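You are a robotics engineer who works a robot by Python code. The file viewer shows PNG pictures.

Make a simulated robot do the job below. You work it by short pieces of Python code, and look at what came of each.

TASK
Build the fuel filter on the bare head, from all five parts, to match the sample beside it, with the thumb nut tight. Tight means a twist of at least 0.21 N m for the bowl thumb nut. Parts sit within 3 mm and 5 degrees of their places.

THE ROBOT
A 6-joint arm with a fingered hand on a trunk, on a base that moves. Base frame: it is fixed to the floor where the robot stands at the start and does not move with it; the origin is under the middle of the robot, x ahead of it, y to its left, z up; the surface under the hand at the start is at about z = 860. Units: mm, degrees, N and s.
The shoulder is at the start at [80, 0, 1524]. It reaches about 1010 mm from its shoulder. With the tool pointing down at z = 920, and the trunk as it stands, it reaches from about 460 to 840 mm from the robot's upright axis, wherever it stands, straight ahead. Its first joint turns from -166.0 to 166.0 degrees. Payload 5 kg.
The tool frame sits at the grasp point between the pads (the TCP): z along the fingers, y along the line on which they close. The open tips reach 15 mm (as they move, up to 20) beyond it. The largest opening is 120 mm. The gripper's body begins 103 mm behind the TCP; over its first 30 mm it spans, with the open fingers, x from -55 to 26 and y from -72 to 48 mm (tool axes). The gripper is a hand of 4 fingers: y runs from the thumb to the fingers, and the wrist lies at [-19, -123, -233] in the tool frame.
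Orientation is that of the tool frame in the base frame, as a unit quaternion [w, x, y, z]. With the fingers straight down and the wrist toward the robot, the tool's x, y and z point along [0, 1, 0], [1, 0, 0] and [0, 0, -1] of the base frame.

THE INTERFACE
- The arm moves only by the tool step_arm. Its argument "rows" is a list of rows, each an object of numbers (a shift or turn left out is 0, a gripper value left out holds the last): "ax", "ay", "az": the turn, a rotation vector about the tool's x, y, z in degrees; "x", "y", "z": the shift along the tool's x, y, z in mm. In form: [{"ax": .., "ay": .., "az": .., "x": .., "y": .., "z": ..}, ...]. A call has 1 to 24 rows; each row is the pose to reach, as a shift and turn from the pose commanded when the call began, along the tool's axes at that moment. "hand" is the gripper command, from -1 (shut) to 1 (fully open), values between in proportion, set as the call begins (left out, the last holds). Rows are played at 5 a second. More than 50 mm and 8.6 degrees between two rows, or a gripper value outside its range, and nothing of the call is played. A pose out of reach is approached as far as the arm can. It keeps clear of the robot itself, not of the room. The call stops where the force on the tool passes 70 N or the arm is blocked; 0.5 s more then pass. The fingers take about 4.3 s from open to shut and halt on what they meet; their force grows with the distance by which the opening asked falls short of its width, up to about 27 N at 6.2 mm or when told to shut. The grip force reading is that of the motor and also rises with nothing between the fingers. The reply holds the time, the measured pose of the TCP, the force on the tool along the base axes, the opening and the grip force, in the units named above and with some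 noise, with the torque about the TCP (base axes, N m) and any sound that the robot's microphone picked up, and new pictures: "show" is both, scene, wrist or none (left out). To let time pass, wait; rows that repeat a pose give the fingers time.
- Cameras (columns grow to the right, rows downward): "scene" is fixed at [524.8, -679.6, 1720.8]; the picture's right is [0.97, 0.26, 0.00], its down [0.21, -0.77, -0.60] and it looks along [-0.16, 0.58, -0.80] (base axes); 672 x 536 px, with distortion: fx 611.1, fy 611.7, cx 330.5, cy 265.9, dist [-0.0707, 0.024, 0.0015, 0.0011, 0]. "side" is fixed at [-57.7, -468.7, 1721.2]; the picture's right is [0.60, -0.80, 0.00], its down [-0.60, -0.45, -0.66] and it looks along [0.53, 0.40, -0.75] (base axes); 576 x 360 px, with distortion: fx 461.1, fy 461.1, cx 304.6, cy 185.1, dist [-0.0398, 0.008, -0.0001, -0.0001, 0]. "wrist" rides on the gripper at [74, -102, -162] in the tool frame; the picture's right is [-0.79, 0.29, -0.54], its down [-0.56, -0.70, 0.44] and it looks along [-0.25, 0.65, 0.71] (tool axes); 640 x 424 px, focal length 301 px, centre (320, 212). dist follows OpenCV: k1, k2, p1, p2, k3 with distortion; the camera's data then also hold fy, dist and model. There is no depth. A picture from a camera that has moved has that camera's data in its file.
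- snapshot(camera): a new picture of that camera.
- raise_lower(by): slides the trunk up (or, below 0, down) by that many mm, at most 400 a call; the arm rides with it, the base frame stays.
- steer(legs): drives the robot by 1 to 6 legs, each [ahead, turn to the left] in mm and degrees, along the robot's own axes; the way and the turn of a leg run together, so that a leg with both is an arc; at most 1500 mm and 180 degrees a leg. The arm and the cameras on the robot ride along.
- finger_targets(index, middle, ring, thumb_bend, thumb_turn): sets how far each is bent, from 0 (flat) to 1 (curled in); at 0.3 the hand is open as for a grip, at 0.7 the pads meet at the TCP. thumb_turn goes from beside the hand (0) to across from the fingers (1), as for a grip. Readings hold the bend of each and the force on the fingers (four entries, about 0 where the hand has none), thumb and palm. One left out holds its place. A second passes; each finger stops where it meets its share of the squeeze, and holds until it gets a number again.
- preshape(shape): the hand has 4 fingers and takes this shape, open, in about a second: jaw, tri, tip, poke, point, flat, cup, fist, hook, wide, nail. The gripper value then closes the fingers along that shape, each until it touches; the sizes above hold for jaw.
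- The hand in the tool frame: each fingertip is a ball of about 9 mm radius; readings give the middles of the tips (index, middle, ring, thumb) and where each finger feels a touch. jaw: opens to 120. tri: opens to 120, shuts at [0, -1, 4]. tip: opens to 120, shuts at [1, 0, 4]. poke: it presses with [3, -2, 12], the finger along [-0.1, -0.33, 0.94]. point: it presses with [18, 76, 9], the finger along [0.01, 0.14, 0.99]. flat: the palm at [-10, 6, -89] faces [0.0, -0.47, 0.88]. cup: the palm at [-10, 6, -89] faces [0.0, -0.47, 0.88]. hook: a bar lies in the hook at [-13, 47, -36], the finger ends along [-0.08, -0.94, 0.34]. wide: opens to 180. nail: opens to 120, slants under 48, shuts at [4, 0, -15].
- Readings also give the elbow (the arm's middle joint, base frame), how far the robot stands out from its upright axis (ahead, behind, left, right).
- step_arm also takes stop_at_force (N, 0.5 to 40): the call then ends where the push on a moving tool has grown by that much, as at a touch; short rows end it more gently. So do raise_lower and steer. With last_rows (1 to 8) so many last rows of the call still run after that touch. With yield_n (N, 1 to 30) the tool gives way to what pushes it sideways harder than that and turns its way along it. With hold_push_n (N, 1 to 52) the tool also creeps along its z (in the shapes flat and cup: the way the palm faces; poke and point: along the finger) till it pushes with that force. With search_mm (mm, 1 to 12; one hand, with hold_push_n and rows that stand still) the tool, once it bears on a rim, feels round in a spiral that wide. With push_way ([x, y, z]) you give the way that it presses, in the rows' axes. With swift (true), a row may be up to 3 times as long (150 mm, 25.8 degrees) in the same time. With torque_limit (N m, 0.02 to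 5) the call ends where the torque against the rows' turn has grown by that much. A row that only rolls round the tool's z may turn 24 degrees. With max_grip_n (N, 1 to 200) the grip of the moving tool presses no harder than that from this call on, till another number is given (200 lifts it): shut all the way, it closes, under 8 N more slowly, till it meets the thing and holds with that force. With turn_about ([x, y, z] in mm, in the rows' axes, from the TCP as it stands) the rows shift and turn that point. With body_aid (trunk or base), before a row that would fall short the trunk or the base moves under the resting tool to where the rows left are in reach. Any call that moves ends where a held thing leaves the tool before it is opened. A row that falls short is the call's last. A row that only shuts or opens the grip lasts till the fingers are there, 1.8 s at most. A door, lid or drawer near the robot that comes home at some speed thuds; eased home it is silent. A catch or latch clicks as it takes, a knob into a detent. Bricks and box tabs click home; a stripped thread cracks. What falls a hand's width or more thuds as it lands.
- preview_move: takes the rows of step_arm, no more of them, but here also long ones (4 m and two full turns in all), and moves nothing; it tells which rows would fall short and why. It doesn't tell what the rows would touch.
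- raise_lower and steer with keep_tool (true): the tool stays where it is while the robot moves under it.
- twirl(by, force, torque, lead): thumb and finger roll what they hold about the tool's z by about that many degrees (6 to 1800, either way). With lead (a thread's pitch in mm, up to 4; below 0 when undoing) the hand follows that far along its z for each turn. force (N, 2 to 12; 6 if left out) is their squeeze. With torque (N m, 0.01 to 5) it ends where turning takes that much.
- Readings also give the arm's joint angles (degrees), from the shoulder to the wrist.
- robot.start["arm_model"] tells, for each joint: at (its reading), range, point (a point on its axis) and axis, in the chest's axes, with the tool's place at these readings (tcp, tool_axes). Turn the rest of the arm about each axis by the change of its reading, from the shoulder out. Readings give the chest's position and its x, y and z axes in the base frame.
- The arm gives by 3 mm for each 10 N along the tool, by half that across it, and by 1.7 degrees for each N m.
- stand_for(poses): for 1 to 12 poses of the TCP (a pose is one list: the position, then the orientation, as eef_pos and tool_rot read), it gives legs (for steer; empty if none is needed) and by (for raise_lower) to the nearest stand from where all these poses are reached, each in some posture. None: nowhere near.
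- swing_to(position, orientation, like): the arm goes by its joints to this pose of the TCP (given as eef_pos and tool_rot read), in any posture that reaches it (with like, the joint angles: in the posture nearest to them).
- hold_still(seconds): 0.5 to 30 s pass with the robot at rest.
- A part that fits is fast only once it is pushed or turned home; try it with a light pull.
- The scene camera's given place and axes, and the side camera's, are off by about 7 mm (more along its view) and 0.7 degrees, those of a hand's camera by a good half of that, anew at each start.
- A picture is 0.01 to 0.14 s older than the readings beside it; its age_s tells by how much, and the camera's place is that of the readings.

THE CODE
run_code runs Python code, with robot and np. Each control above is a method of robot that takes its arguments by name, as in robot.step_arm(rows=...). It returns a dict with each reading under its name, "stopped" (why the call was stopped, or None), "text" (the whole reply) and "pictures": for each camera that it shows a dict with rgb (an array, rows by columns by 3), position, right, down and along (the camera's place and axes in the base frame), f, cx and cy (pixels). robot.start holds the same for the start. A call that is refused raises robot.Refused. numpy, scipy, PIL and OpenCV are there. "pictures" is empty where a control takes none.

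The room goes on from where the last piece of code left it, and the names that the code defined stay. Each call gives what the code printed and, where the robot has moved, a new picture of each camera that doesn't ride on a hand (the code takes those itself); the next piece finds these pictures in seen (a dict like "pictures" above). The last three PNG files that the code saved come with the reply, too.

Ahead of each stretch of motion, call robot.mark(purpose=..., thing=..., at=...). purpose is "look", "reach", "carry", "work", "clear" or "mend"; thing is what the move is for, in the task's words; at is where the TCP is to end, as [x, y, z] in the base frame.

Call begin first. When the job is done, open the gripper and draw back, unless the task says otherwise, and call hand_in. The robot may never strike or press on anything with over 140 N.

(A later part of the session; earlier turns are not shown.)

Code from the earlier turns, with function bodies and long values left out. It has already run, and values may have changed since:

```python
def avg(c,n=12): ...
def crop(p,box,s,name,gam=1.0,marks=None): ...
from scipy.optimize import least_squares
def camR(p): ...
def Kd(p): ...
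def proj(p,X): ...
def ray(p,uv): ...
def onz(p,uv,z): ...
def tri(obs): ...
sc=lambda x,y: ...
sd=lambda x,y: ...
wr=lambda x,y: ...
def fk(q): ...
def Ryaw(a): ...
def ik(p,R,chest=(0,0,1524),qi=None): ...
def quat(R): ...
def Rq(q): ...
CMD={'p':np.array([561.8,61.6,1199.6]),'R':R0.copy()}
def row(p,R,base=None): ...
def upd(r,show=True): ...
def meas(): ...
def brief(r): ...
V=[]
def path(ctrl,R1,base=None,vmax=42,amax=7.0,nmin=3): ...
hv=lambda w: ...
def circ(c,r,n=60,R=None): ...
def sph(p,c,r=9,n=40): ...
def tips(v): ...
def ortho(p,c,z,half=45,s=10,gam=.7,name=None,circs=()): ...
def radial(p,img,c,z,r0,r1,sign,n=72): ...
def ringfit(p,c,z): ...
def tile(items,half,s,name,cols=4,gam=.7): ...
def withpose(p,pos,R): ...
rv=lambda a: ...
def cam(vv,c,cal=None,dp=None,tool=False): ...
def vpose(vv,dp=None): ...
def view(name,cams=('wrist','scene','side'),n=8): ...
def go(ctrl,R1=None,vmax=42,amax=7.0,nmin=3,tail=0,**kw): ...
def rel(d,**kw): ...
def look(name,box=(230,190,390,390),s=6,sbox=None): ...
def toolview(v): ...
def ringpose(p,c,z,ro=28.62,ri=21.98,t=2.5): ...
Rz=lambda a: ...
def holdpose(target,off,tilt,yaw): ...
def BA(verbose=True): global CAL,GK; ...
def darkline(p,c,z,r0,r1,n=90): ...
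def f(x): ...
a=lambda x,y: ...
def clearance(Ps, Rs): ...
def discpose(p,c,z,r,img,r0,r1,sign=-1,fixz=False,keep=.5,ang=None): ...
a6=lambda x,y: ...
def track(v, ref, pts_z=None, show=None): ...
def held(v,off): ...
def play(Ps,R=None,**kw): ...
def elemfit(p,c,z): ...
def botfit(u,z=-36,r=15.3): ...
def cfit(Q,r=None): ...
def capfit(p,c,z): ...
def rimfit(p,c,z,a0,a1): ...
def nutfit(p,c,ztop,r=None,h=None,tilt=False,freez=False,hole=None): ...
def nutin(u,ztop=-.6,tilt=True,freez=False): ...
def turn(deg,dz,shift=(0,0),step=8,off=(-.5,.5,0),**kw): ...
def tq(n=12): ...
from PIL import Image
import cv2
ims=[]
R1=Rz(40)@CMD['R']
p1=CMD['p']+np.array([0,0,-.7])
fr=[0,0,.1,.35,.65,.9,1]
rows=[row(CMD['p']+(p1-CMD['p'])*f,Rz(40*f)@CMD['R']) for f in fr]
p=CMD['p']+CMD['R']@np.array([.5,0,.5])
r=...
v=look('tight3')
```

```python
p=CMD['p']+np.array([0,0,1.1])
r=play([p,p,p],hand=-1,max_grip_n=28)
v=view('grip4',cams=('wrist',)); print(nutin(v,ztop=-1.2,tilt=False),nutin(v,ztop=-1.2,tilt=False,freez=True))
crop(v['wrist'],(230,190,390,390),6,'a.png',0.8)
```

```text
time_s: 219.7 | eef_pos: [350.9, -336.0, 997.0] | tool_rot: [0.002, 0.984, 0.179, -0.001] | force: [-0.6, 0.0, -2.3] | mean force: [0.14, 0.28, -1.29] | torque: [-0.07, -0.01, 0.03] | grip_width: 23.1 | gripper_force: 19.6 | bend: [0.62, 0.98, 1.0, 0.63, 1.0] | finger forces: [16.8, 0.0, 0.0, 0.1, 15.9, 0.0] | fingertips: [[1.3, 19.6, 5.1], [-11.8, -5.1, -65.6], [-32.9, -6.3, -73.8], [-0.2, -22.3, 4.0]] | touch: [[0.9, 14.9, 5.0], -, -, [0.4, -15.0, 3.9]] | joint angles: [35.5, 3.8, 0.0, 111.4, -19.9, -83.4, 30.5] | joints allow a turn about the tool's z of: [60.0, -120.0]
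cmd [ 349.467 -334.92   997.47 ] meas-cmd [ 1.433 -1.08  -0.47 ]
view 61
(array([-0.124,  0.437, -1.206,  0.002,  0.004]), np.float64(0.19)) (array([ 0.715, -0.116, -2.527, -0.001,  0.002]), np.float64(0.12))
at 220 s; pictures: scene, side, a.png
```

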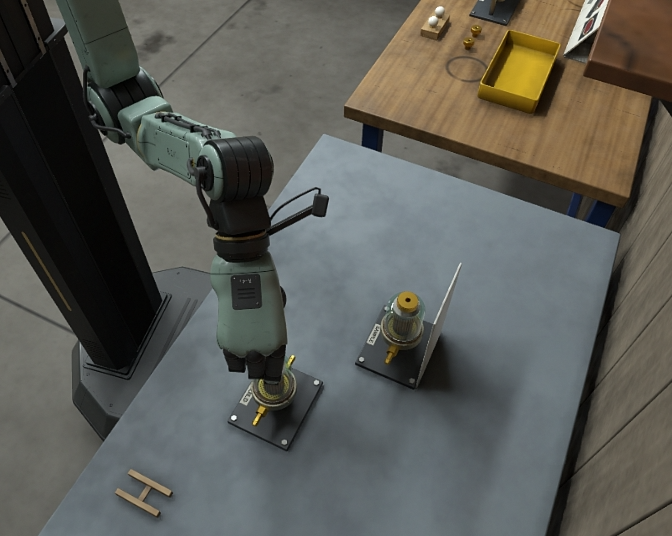

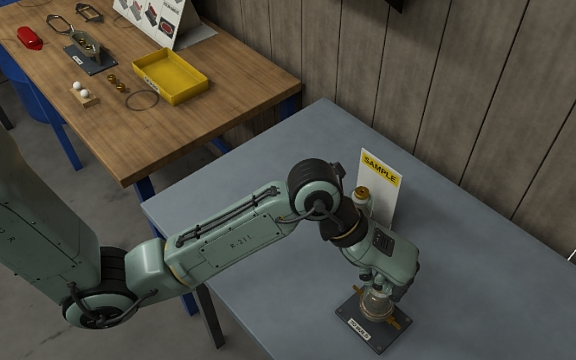

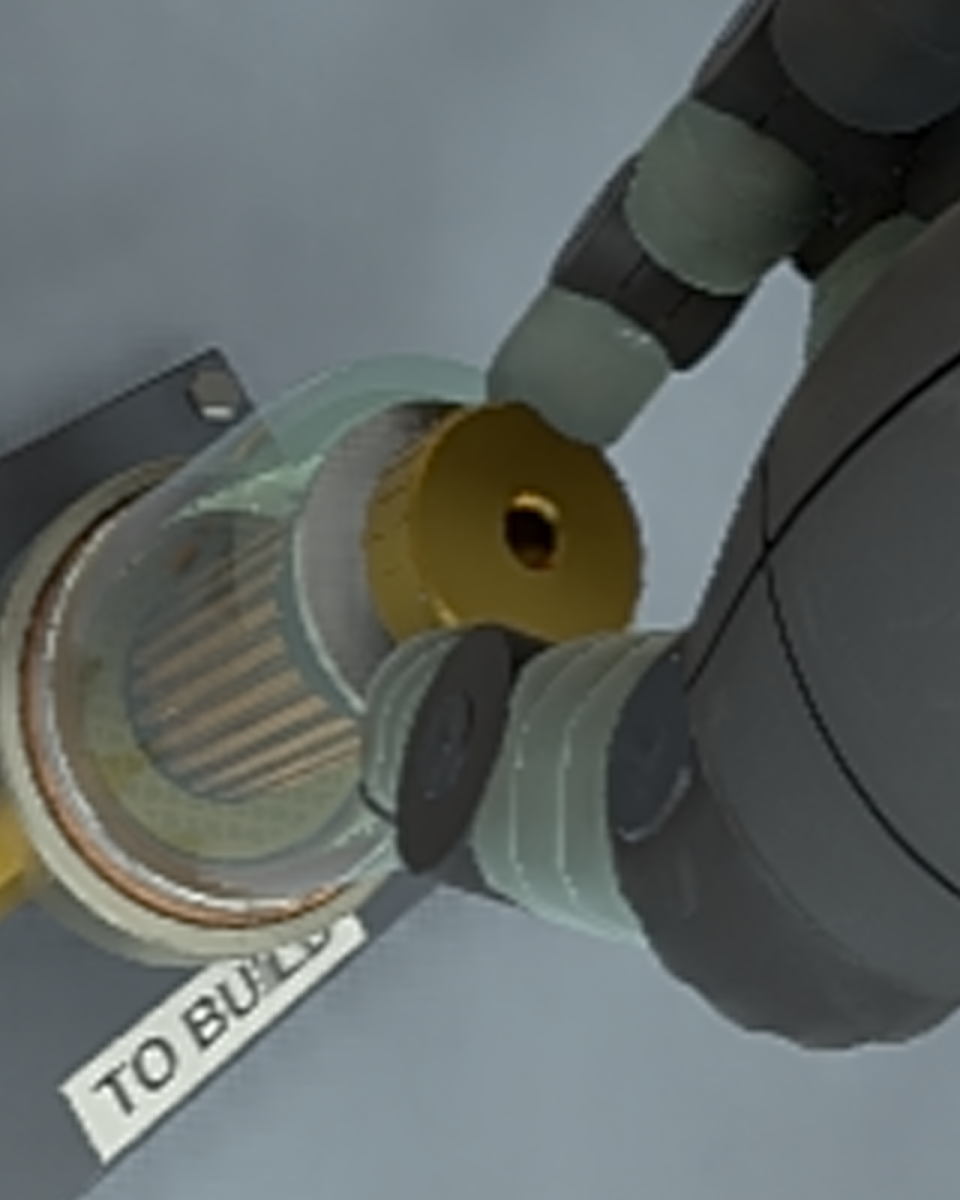

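```python
r=turn(20,0.05,step=2.0,off=(0,0,0),torque_limit=0.32)
v=view('tight4',cams=('wrist',)); print(nutin(v,ztop=-1.2,tilt=False),nutin(v,ztop=-1.2,tilt=False,freez=True))
crop(v['wrist'],(230,190,390,390),6,'a.png',0.8)
def knurl(us,name='b.png'):
    ims=[]
    for u in us:
        p=toolview(u); x,_=nutin(u,ztop=-1.2,tilt=False,freez=True)
        an=np.radians(np.linspace(70,190,1200)); zz=np.linspace(3,-11,220)
        A,Z=np.meshgrid(an,zz)
        X=np.c_[x[0]+14.94*np.cos(A).ravel(),x[1]+14.94*np.sin(A).ravel(),x[2]+Z.ravel()]
        uv=proj(p,X).astype(np.float32)
        im=cv2.remap(p['f32'].astype(np.float32),uv[:,0].reshape(A.shape),uv[:,1].reshape(A.shape),cv2.INTER_CUBIC)
        ims.append(np.clip(im/np.percentile(im,98),0,1)*255)
    Image.fromarray(np.vstack(ims).astype(np.uint8)).save(name)
knurl(V[-4:])
```

```text
time_s: 222.2 | eef_pos: [365.9, -334.2, 999.5] | tool_rot: [0.001, 1.0, 0.011, 0.008] | force: [34.5, 6.4, 0.1] | torque: [0.13, -0.27, 0.0] | grip_width: 0.4 | gripper_force: 0.1 | bend: [0.72, 0.93, 0.95, 0.7, 1.0] | finger forces: [33.6, 0.0, 0.1, 0.0, 0.0, 0.0] | fingertips: [[4.9, 0.0, 1.8], [-12.3, -4.3, -55.7], [-33.0, -9.5, -65.4], [0.9, -13.9, 5.1]] | touch: [[-0.9, -0.5, 7.7], -, -, -] | joint angles: [30.2, 8.2, 0.0, 106.6, -30.4, -92.0, 51.6] | joints allow a turn about the tool's z of: [40.0, -140.0]
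cmd [ 349.467 -334.92   997.42 ] meas-cmd [16.433  0.72   2.08 ]
view 62
(array([ 2.453, -2.215, -1.204, -0.002,  0.   ]), np.float64(1.22)) (array([ 12.401,  -8.218, -16.046,  -0.004,  -0.001]), np.float64(0.82))
at 222 s; pictures: scene, side, a.png, b.png
```

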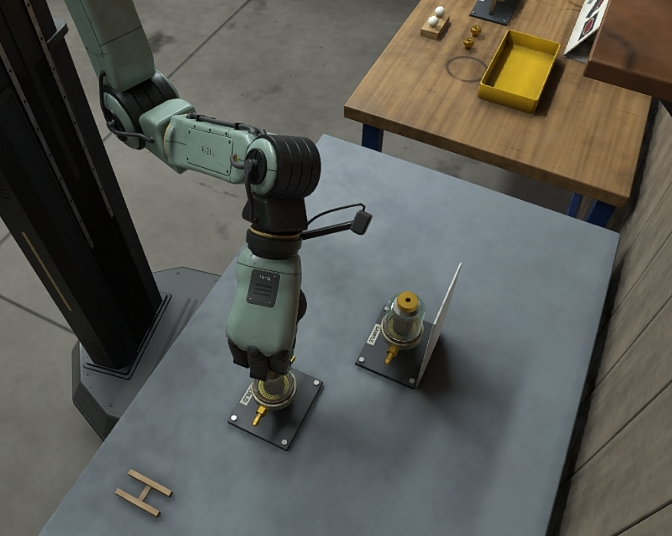

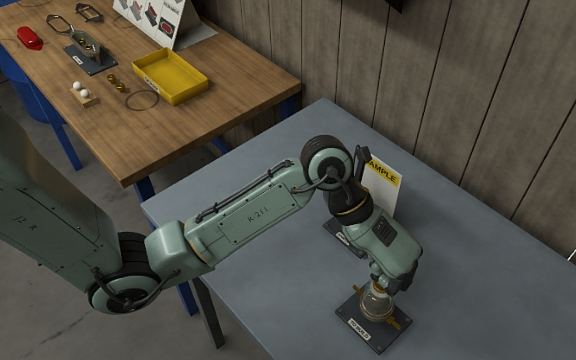

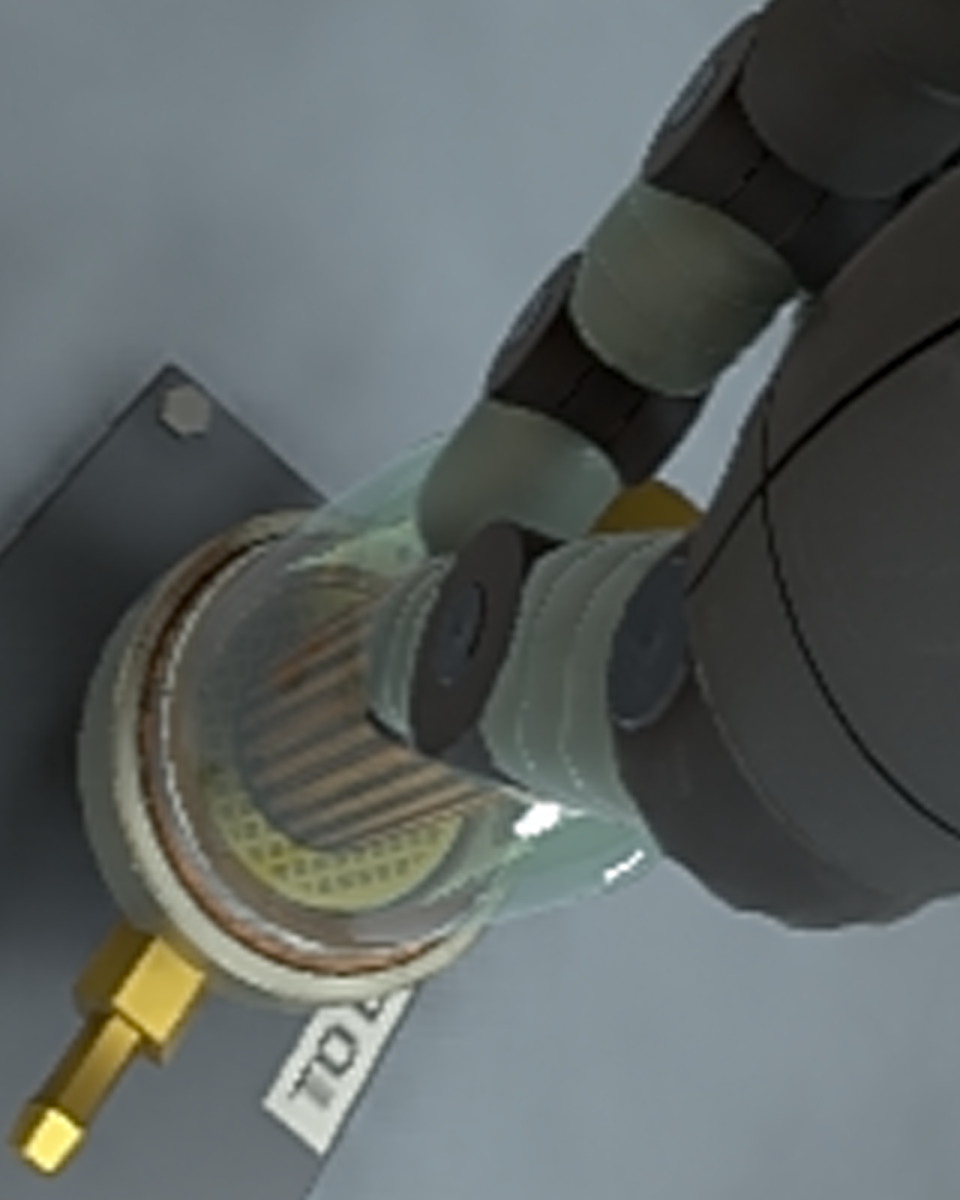

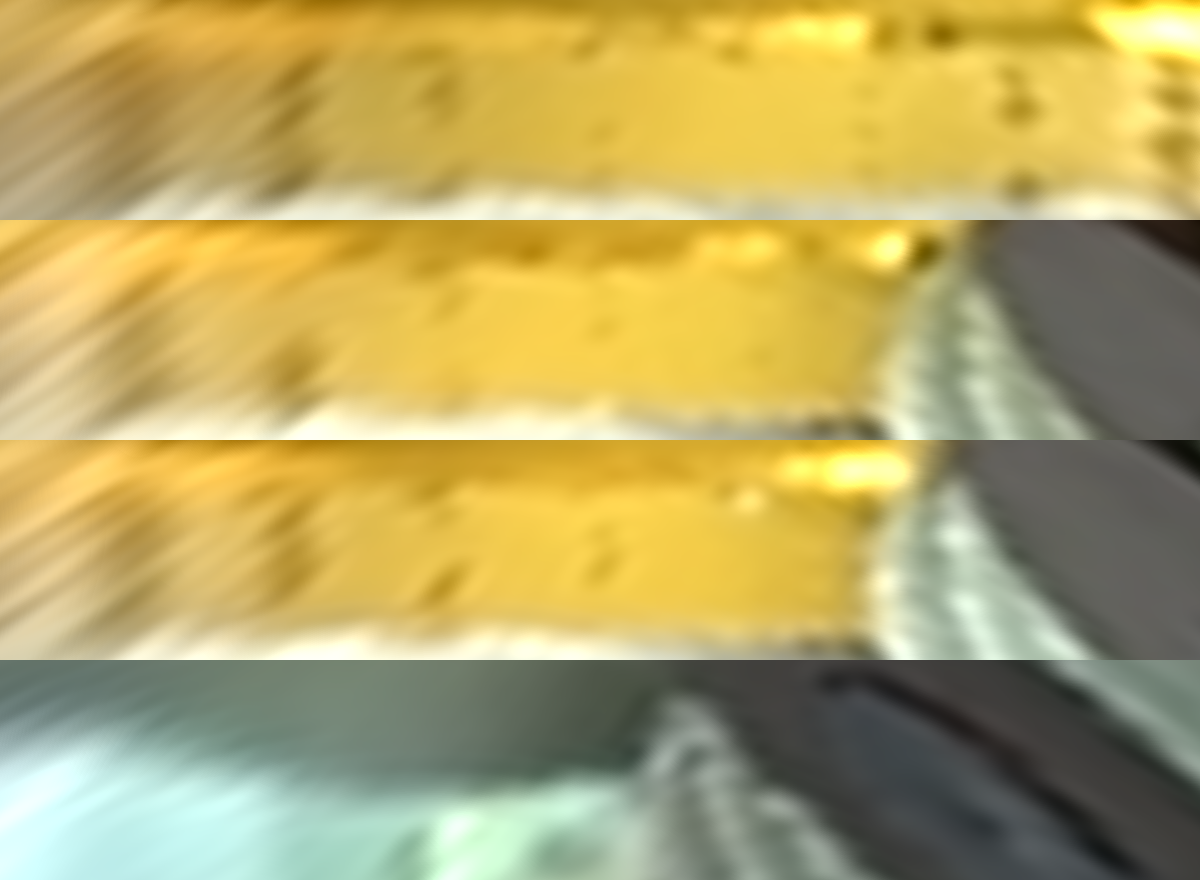

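```python
robot.mark(purpose='mend',thing='thumb nut',at=[369,-334,1000])
p=CMD['p'].copy()
r=play([p+[10,.5,1],p+[18,1,2]],hand=hv(46))
v=look('relieved',box=(230,190,410,400),s=5)
```

```text
time_s: 223.2 | eef_pos: [368.7, -334.0, 1000.2] | tool_rot: [0.002, 1.0, 0.005, -0.001] | force: [0.6, 0.1, 0.1] | torque: [-0.01, 0.0, 0.0] | grip_width: 47.6 | gripper_force: 0.0 | bend: [0.53, 0.93, 0.95, 0.55, 1.0] | finger forces: [0.1, 0.0, 0.0, 0.1, 0.1, 0.0] | fingertips: [[0.1, 33.7, 5.2], [-12.3, -4.3, -55.7], [-33.7, -8.1, -66.2], [-0.2, -33.1, 3.6]] | joint angles: [29.2, 9.6, 0.0, 104.6, -31.6, -93.1, 52.4] | joints allow a turn about the tool's z of: [40.0, -150.0]
cmd [ 367.467 -333.92   999.42 ] meas-cmd [ 1.233 -0.08   0.78 ]
view 63
at 223 s; pictures: scene, side, a.png, b.png, c.png
```

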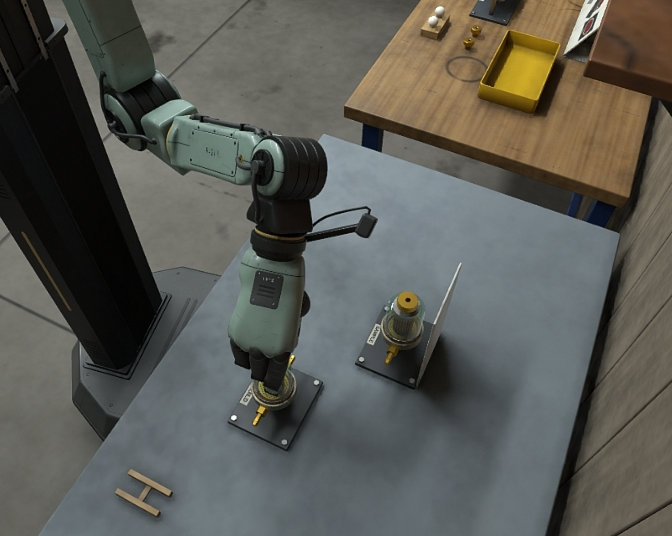

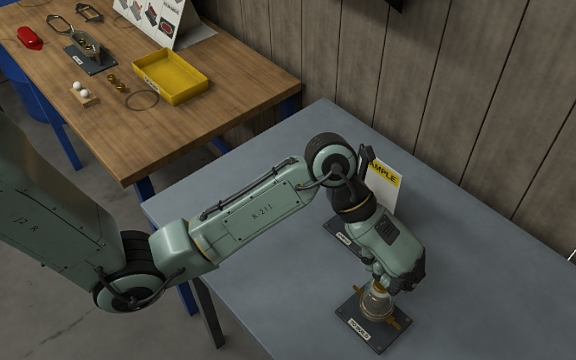

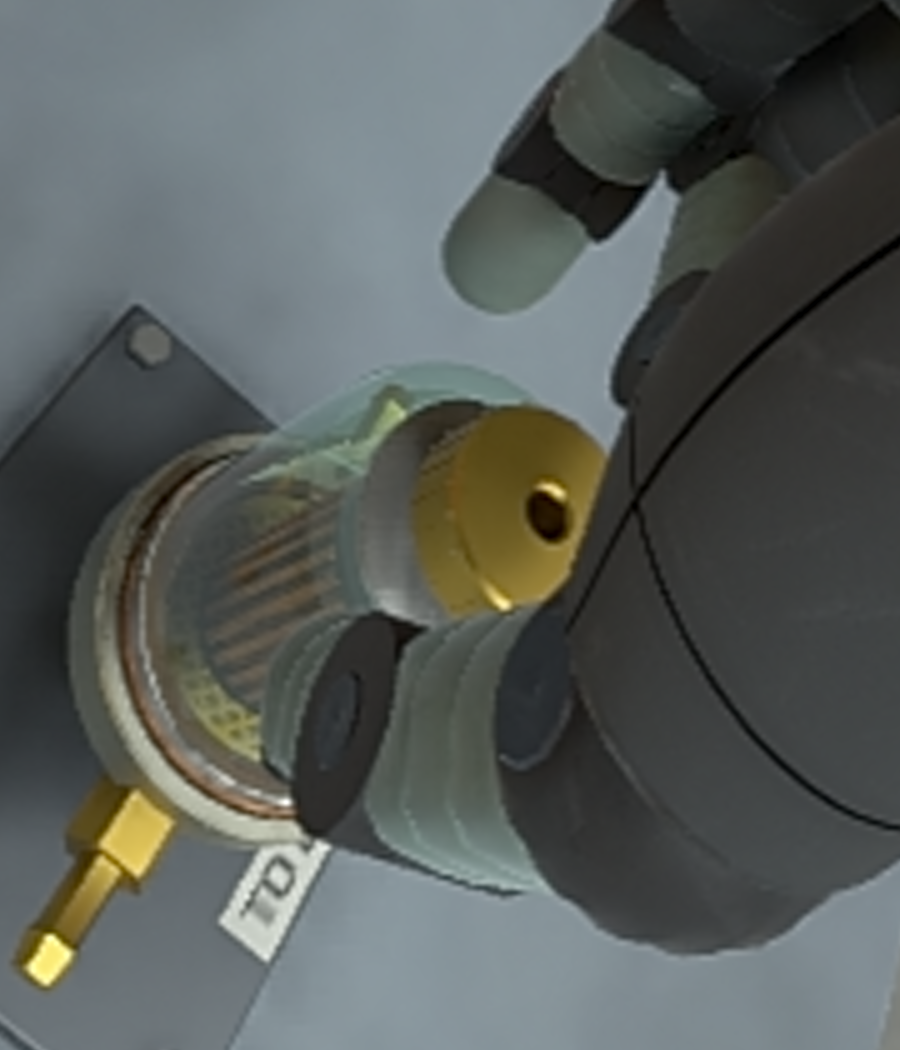

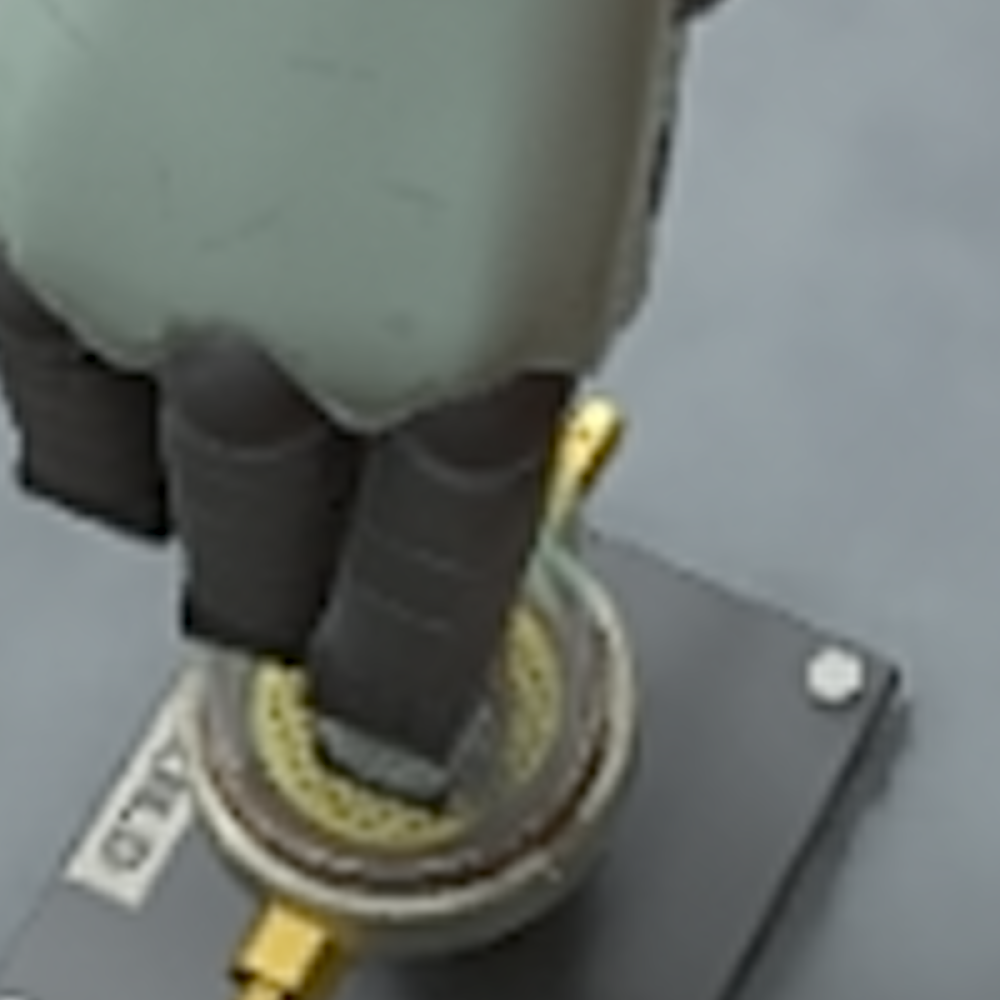

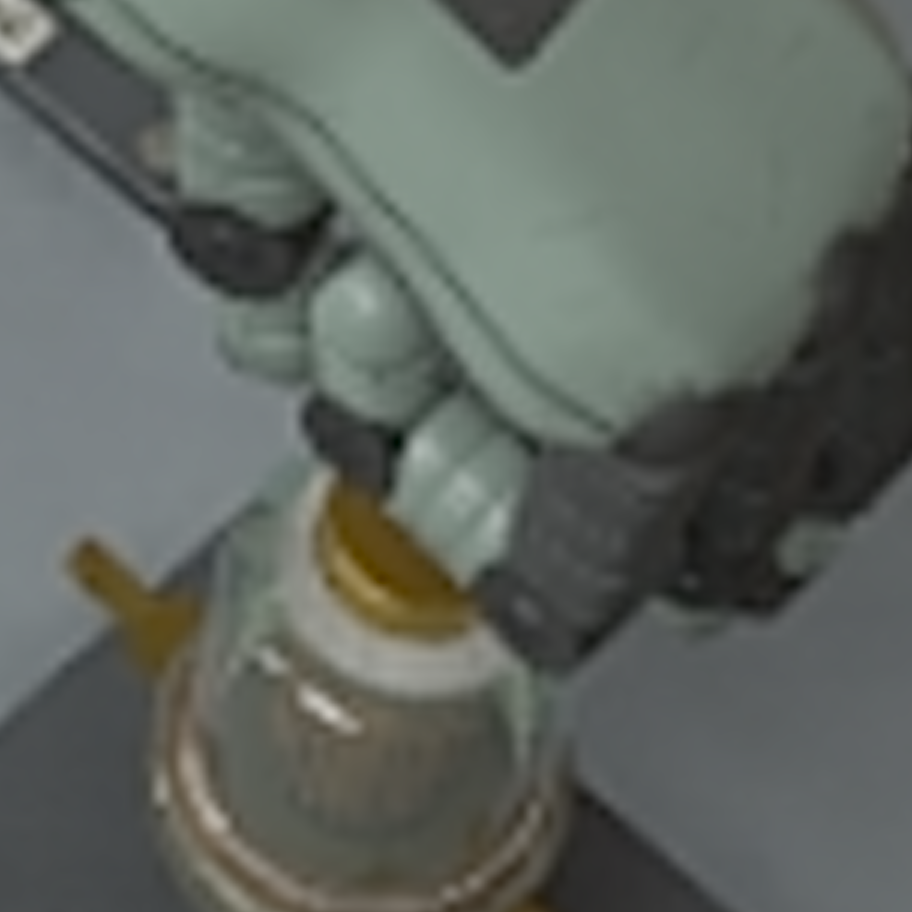

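```python
def nutc(u,c0,ztop):
    p=toolview(u); img=p['f32'][...,0]-p['f32'][...,2]
    Q=radial(p,img,c0,ztop-4,12.5,22,-1,n=180); an=np.degrees(Q[:,6])
    Q=Q[(Q[:,5]>.4*np.median(Q[:,5]))&((an<140)|(an>345))]; D=ray(p,Q[:,3:5])
    def f(x):
        o=(p['position']-[x[0],x[1],ztop]); d=D
        t=-(d[:,:2]@o[:2])/(d[:,:2]**2).sum(1); t=np.clip(t,(-.4-o[2])/d[:,2],(-9.46-o[2])/d[:,2])
        return np.linalg.norm((o+d*t[:,None])[:,:2],axis=1)-14.94
    s=least_squares(f,c0,loss='soft_l1',f_scale=.15); return np.r_[s.x,ztop],np.median(abs(s.fun))
from scipy.ndimage import gaussian_filter1d
ims=[]
for u in V[-9:]:
    if u['name']=='tight4': continue
    p=toolview(u)
    if u['name']=='relieved': x,e=nutc(u,(1,-17.5),-3.5)
    else: x,e=nutin(u,ztop=-1.2,tilt=False)
    Rm=Rq(u['st']['tool_rot']); yaw=np.degrees(np.arctan2(Rm[1,1],Rm[0,1]))
    ad=np.linspace(70,190,1201); zz=np.linspace(1,-10,110)
    A,Z=np.meshgrid(np.radians(ad),zz)
    X=np.c_[x[0]+14.94*np.cos(A).ravel(),x[1]+14.94*np.sin(A).ravel(),x[2]+Z.ravel()]
    uv=proj(p,X).astype(np.float32)
    im=cv2.remap(p['f32'].astype(np.float32),uv[:,0].reshape(A.shape),uv[:,1].reshape(A.shape),cv2.INTER_CUBIC)
    g=im[35:85].mean((0,2)); g=g-gaussian_filter1d(g,80); m=(ad>85)&(ad<145)
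    c=(-g[m]*np.exp(2j*np.pi*ad[m]/15)).mean(); ph=np.degrees(np.angle(c))/24%15
    print(u['name'],x[:3].round(2),'yaw %.1f phase %.1f world %.1f amp %.2f'%(yaw,ph,(ph+yaw)%15,abs(c)))
    ims.append(np.clip(im/np.percentile(im,98),0,1)*255)
Image.fromarray(np.vstack(ims).astype(np.uint8)).save('a.png')
```

```text
pre_tight [-0.86  1.45 -1.21] yaw -64.8 phase 1.3 world 11.5 amp 1.40
grip_tight [-0.05  1.67 -1.2 ] yaw -64.8 phase 1.9 world 12.1 amp 1.38
tight1 [-0.55  1.04 -1.2 ] yaw -97.9 phase 10.9 world 3.0 amp 1.32
tight2 [-0.14  4.12 -1.2 ] yaw -109.0 phase 3.5 world 14.5 amp 1.31
wound_back [-0.44  1.11 -1.21] yaw -69.4 phase 9.4 world 0.1 amp 1.06
tight3 [-0.49  0.43 -1.2 ] yaw -69.5 phase 9.8 world 0.4 amp 1.03
grip4 [-0.12  0.44 -1.21] yaw -69.4 phase 9.3 world 14.9 amp 1.42
relieved [  1.05 -18.24  -3.5 ] yaw -89.4 phase 13.4 world 14.0 amp 0.90
at 223 s; pictures: a.png
```

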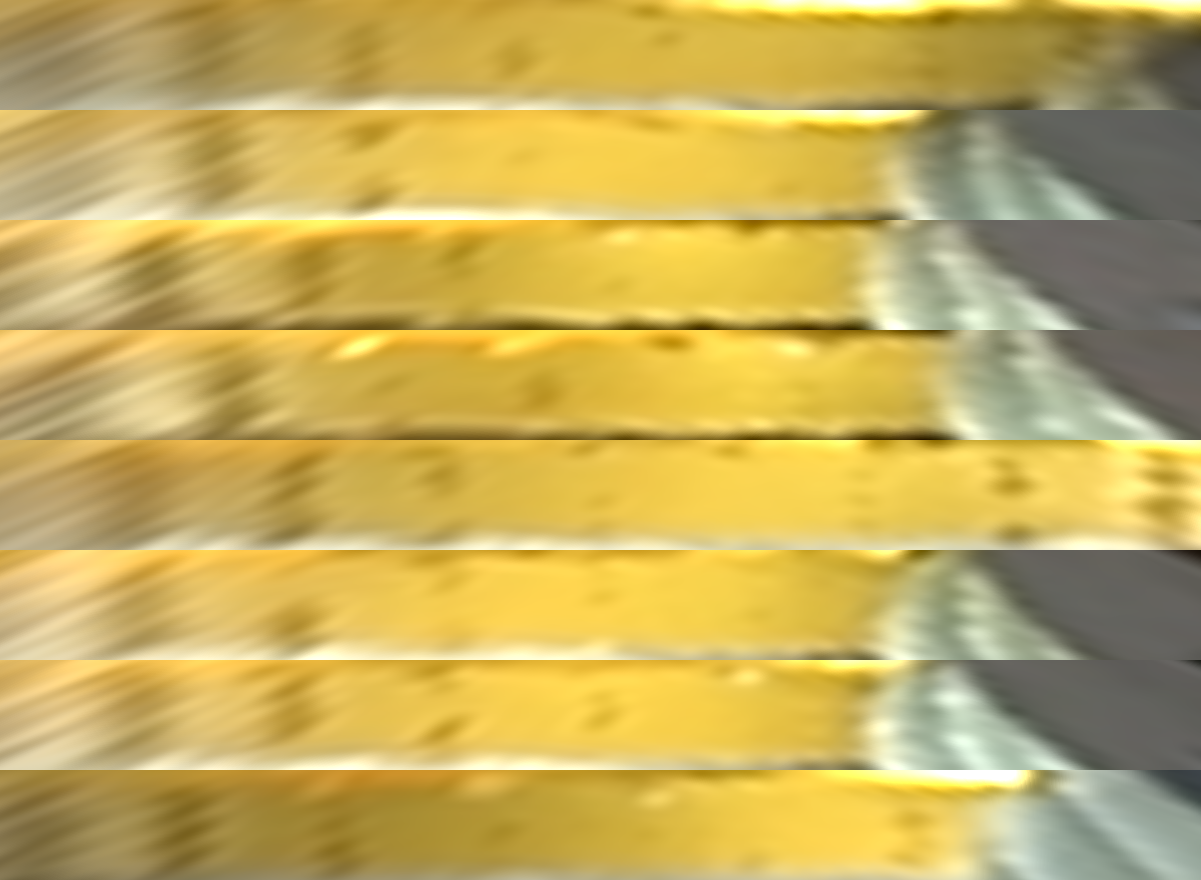

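```python
robot.mark(purpose='mend',thing='thumb nut',at=[349,-335,998])
p=CMD['p'].copy(); q=np.array([348.5,-335.0,997.5])
r=play([p+(q-p)*f for f in (.35,.8,1)],hand=hv(42))
v=view('back',cams=('wrist',)); print(nutin(v,ztop=-1.2,tilt=False),nutin(v,ztop=-1.2,tilt=False,freez=True))
crop(v['wrist'],(230,190,390,390),6,'a.png',0.8)
```

```text
time_s: 224.2 | eef_pos: [349.0, -335.5, 997.2] | tool_rot: [0.002, 1.0, 0.006, -0.001] | force: [0.0, -0.4, -1.4] | torque: [0.05, -0.01, -0.03] | grip_width: 43.1 | gripper_force: 0.1 | bend: [0.55, 0.93, 0.95, 0.56, 1.0] | finger forces: [0.1, 0.1, 0.0, 0.1, 0.0, 0.0] | fingertips: [[-0.1, 30.6, 4.2], [-11.5, -3.6, -55.8], [-33.1, -8.2, -64.6], [-0.4, -31.2, 3.2]] | joint angles: [30.8, 7.3, 0.0, 107.2, -31.0, -92.6, 51.0] | joints allow a turn about the tool's z of: [40.0, -140.0]
cmd [ 348.5 -335.   997.5] meas-cmd [ 0.5 -0.5 -0.3]
view 64
(array([-0.692,  1.685, -1.204,  0.   ,  0.002]), np.float64(0.11)) (array([-0.275,  1.393, -1.86 , -0.002,  0.001]), np.float64(0.09))
at 224 s; pictures: scene, side, a.png
```

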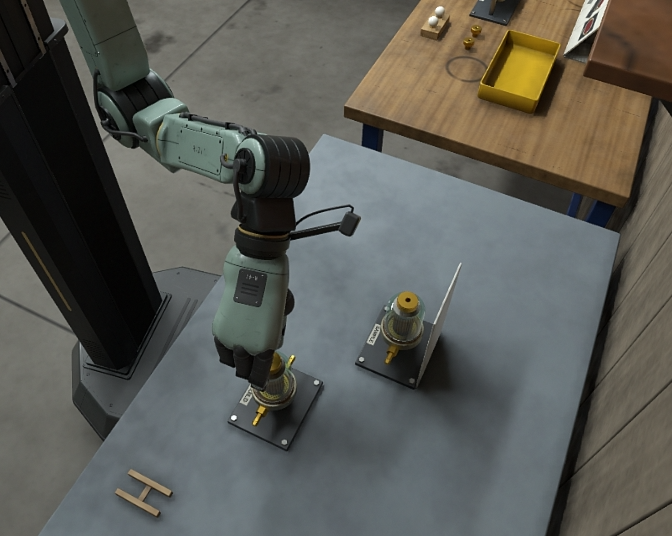

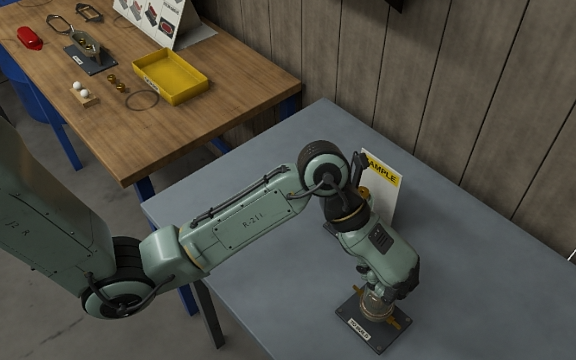

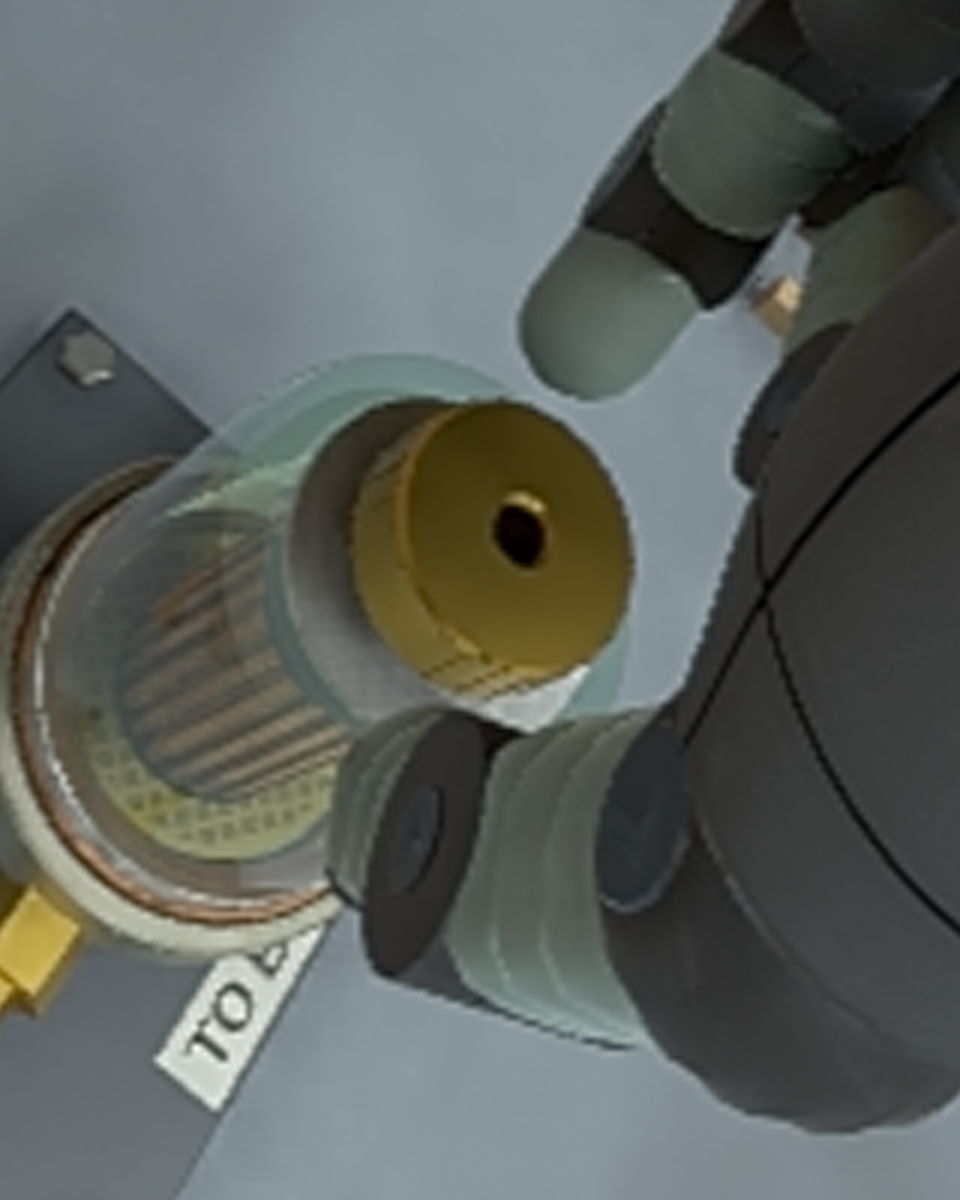

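```python
def phase(u):
    p=toolview(u); x,e=nutin(u,ztop=-1.2,tilt=False)
    Rm=Rq(u['st']['tool_rot']); yaw=np.degrees(np.arctan2(Rm[1,1],Rm[0,1]))
    ad=np.linspace(70,190,1201); zz=np.linspace(1,-10,110)
    A,Z=np.meshgrid(np.radians(ad),zz)
    X=np.c_[x[0]+14.94*np.cos(A).ravel(),x[1]+14.94*np.sin(A).ravel(),x[2]+Z.ravel()]
    uv=proj(p,X).astype(np.float32)
    im=cv2.remap(p['f32'].astype(np.float32),uv[:,0].reshape(A.shape),uv[:,1].reshape(A.shape),cv2.INTER_CUBIC)
    g=im[35:85].mean((0,2)); g=g-gaussian_filter1d(g,80); m=(ad>85)&(ad<145)
    c=(-g[m]*np.exp(2j*np.pi*ad[m]/15)).mean(); ph=np.degrees(np.angle(c))/24%15
    print(u['name'],x[:3].round(2),'yaw %.1f phase %.1f world %.1f amp %.2f'%(yaw,ph,(ph+yaw)%15,abs(c)))
phase(V[-1])
robot.mark(purpose='work',thing='thumb nut',at=[349,-335,998])
p=CMD['p']+CMD['R']@np.array([.7,0,-.3])
r=play([p,p,p],hand=-1,max_grip_n=20)
v=view('grip5',cams=('wrist',)); phase(v)
if r['gripper_force']>17 and np.linalg.norm(r['force'])<4 and r['touch'][0][2]<9:
    r=turn(10,0.0,step=2.5,off=(0,0,0),torque_limit=0.26)
    v=view('tight5',cams=('wrist',)); phase(v)
crop(v['wrist'],(230,190,390,390),6,'a.png',0.8)
```

```text
back [-0.69  1.68 -1.2 ] yaw -89.3 phase 13.8 world 14.4 amp 1.06
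time_s: 226.8 | eef_pos: [349.5, -335.2, 996.9] | tool_rot: [0.001, 1.0, 0.005, -0.001] | force: [-1.1, -0.1, -0.2] | mean force: [-1.11, 0.23, -0.06] | torque: [0.0, 0.0, -0.03] | grip_width: 25.1 | gripper_force: 20.1 | bend: [0.62, 1.0, 1.0, 0.62, 1.0] | finger forces: [17.7, 0.0, 0.0, 0.1, 17.8, 0.1] | fingertips: [[1.9, 19.4, 4.1], [-10.5, -5.1, -68.1], [-33.8, -7.5, -77.4], [-0.6, -20.7, 3.1]] | touch: [[2.3, 15.1, 4.1], -, -, [-0.2, -14.0, 3.2]] | joint angles: [30.7, 7.4, 0.0, 107.0, -31.1, -92.7, 51.2] | joints allow a turn about the tool's z of: [40.0, -140.0]
cmd [ 349.2   -334.987  997.8  ] meas-cmd [ 0.3   -0.213 -0.9  ]
view 65
grip5 [-0.18  1.24 -1.2 ] yaw -89.4 phase 14.7 world 0.3 amp 1.43
time_s: 228.1 | eef_pos: [349.4, -334.6, 997.7] | tool_rot: [0.0, 0.997, -0.081, 0.001] | force: [0.3, -0.3, -0.6] | torque: [-0.02, -0.02, 0.06] | grip_width: 25.1 | gripper_force: 20.1 | bend: [0.62, 1.0, 1.0, 0.62, 1.0] | finger forces: [18.2, 0.1, 0.0, 0.0, 18.5, 0.0] | fingertips: [[1.9, 19.4, 4.1], [-10.5, -2.2, -68.9], [-33.5, -5.4, -78.3], [-2.8, -20.9, 3.3]] | touch: [[2.1, 14.9, 3.9], -, -, [-1.4, -14.8, 3.6]] | joint angles: [29.0, 9.6, 0.0, 104.0, -34.9, -97.6, 60.4] | joints allow a turn about the tool's z of: [30.0, -150.0]
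cmd [ 349.2   -334.987  997.8  ] meas-cmd [ 0.2    0.387 -0.1  ]
view 66
tight5 [-0.12  0.31 -1.2 ] yaw -99.3 phase 8.8 world 14.6 amp 1.19
at 228 s; pictures: scene, side, a.png
```

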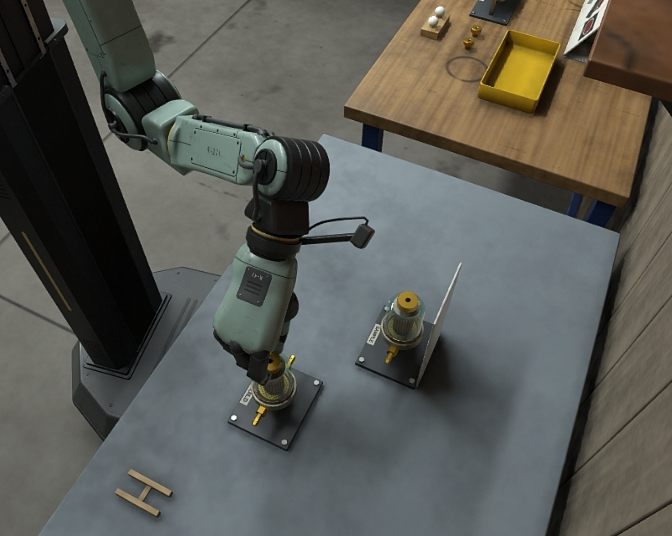

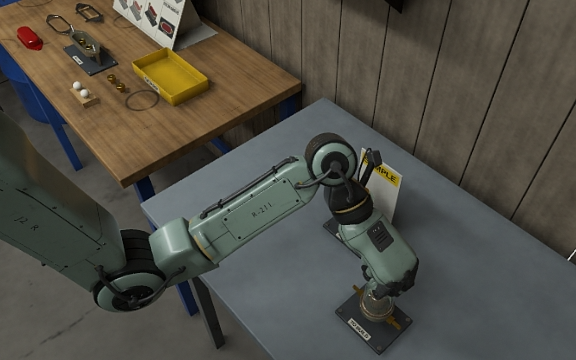

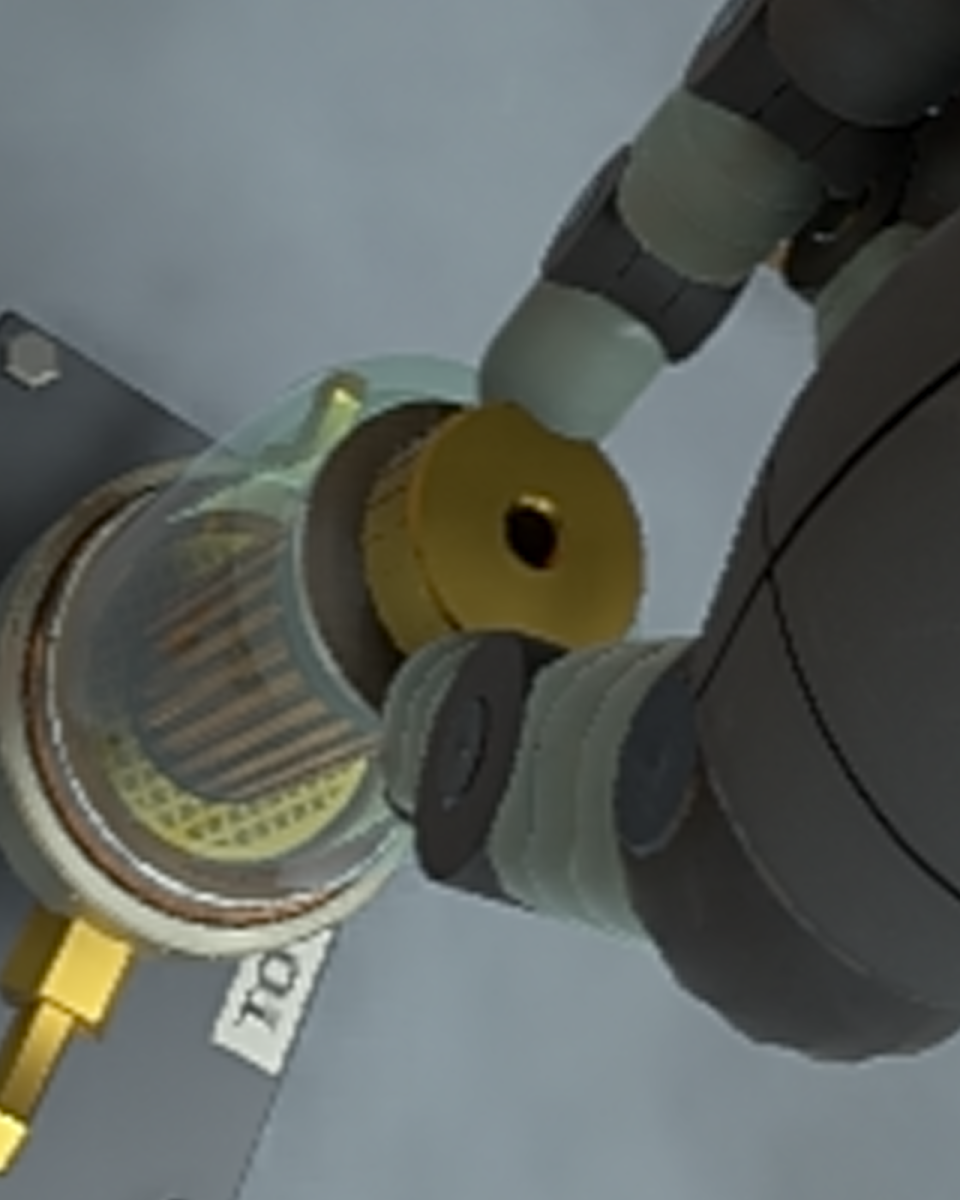

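```python
r=brief(robot.hold_still(seconds=1.0))
v=view('hold5',cams=('wrist',)); phase(v)
```

```text
time_s: 229.1 | eef_pos: [349.2, -334.6, 997.7] | tool_rot: [0.002, 0.997, -0.08, 0.002] | force: [-1.1, 1.1, -0.4] | mean force: [0.3, 1.01, -0.26] | torque: [-0.04, 0.02, 0.1] | grip_width: 25.1 | gripper_force: 19.9 | bend: [0.62, 1.0, 1.0, 0.62, 1.0] | finger forces: [18.4, 0.1, 0.0, 0.1, 19.2, 0.1] | fingertips: [[2.7, 19.8, 3.3], [-10.5, -2.2, -68.9], [-33.5, -5.4, -78.3], [-2.8, -20.9, 3.3]] | touch: [[1.9, 14.8, 3.6], -, -, [-0.2, -13.9, 2.8]] | joint angles: [29.1, 9.6, 0.0, 104.1, -34.9, -97.5, 60.3]
view 67
hold5 [-0.1  0.6 -1.2] yaw -99.2 phase 9.0 world 14.8 amp 0.92
at 229 s; pictures: scene, side
```

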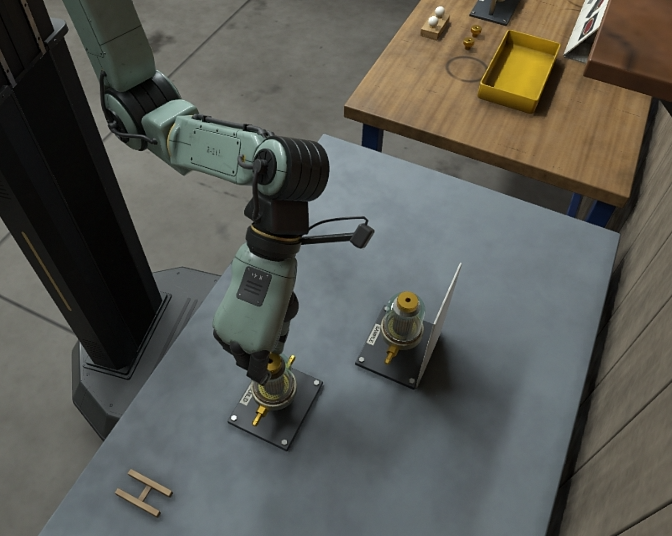

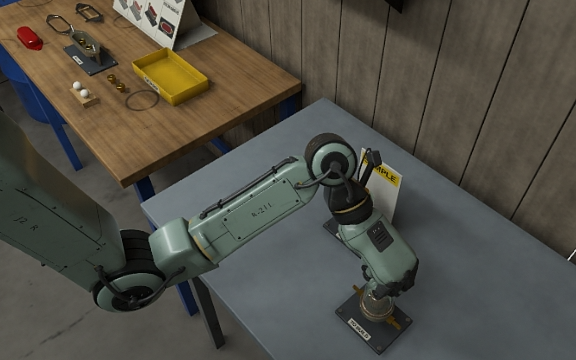

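```python
try:
    r=turn(6,0.0,step=.75,off=(0,0,0),torque_limit=0.16,stop_at_force=5)
except robot.Refused as e:
    print('refused',e); r=turn(6,0.0,step=.75,off=(0,0,0),torque_limit=0.16)
v=view('tight6',cams=('wrist',)); phase(v)
crop(v['wrist'],(230,190,390,390),6,'a.png',0.8)
```

```text
time_s: 231.8 | eef_pos: [349.0, -334.6, 997.6] | tool_rot: [0.002, 0.994, -0.113, 0.002] | force: [-1.0, 0.0, 0.6] | torque: [-0.01, -0.03, 0.27] | grip_width: 25.1 | gripper_force: 20.1 | bend: [0.62, 1.0, 1.0, 0.62, 1.0] | finger forces: [20.0, 0.0, 0.1, 0.0, 20.3, 0.1] | fingertips: [[1.6, 19.8, 4.1], [-10.5, -2.2, -68.9], [-33.5, -5.4, -78.3], [1.2, -22.4, 3.0]] | touch: [[1.2, 14.8, 3.9], -, -, [1.0, -15.4, 2.2]] | joint angles: [28.5, 10.5, 0.0, 102.9, -36.1, -99.3, 63.9] | joints allow a turn about the tool's z of: [30.0, -160.0] | stopped in row 7: the torque grew by the amount asked; the commanded pose is now the measured one
STOP after 4.061278943424174
cmd [ 349.2   -334.987  997.8  ] meas-cmd [-0.2    0.387 -0.2  ]
view 68
tight6 [-0.12  0.72 -1.2 ] yaw -103.0 phase 11.8 world 13.8 amp 1.45
at 232 s; pictures: scene, side, a.png
```

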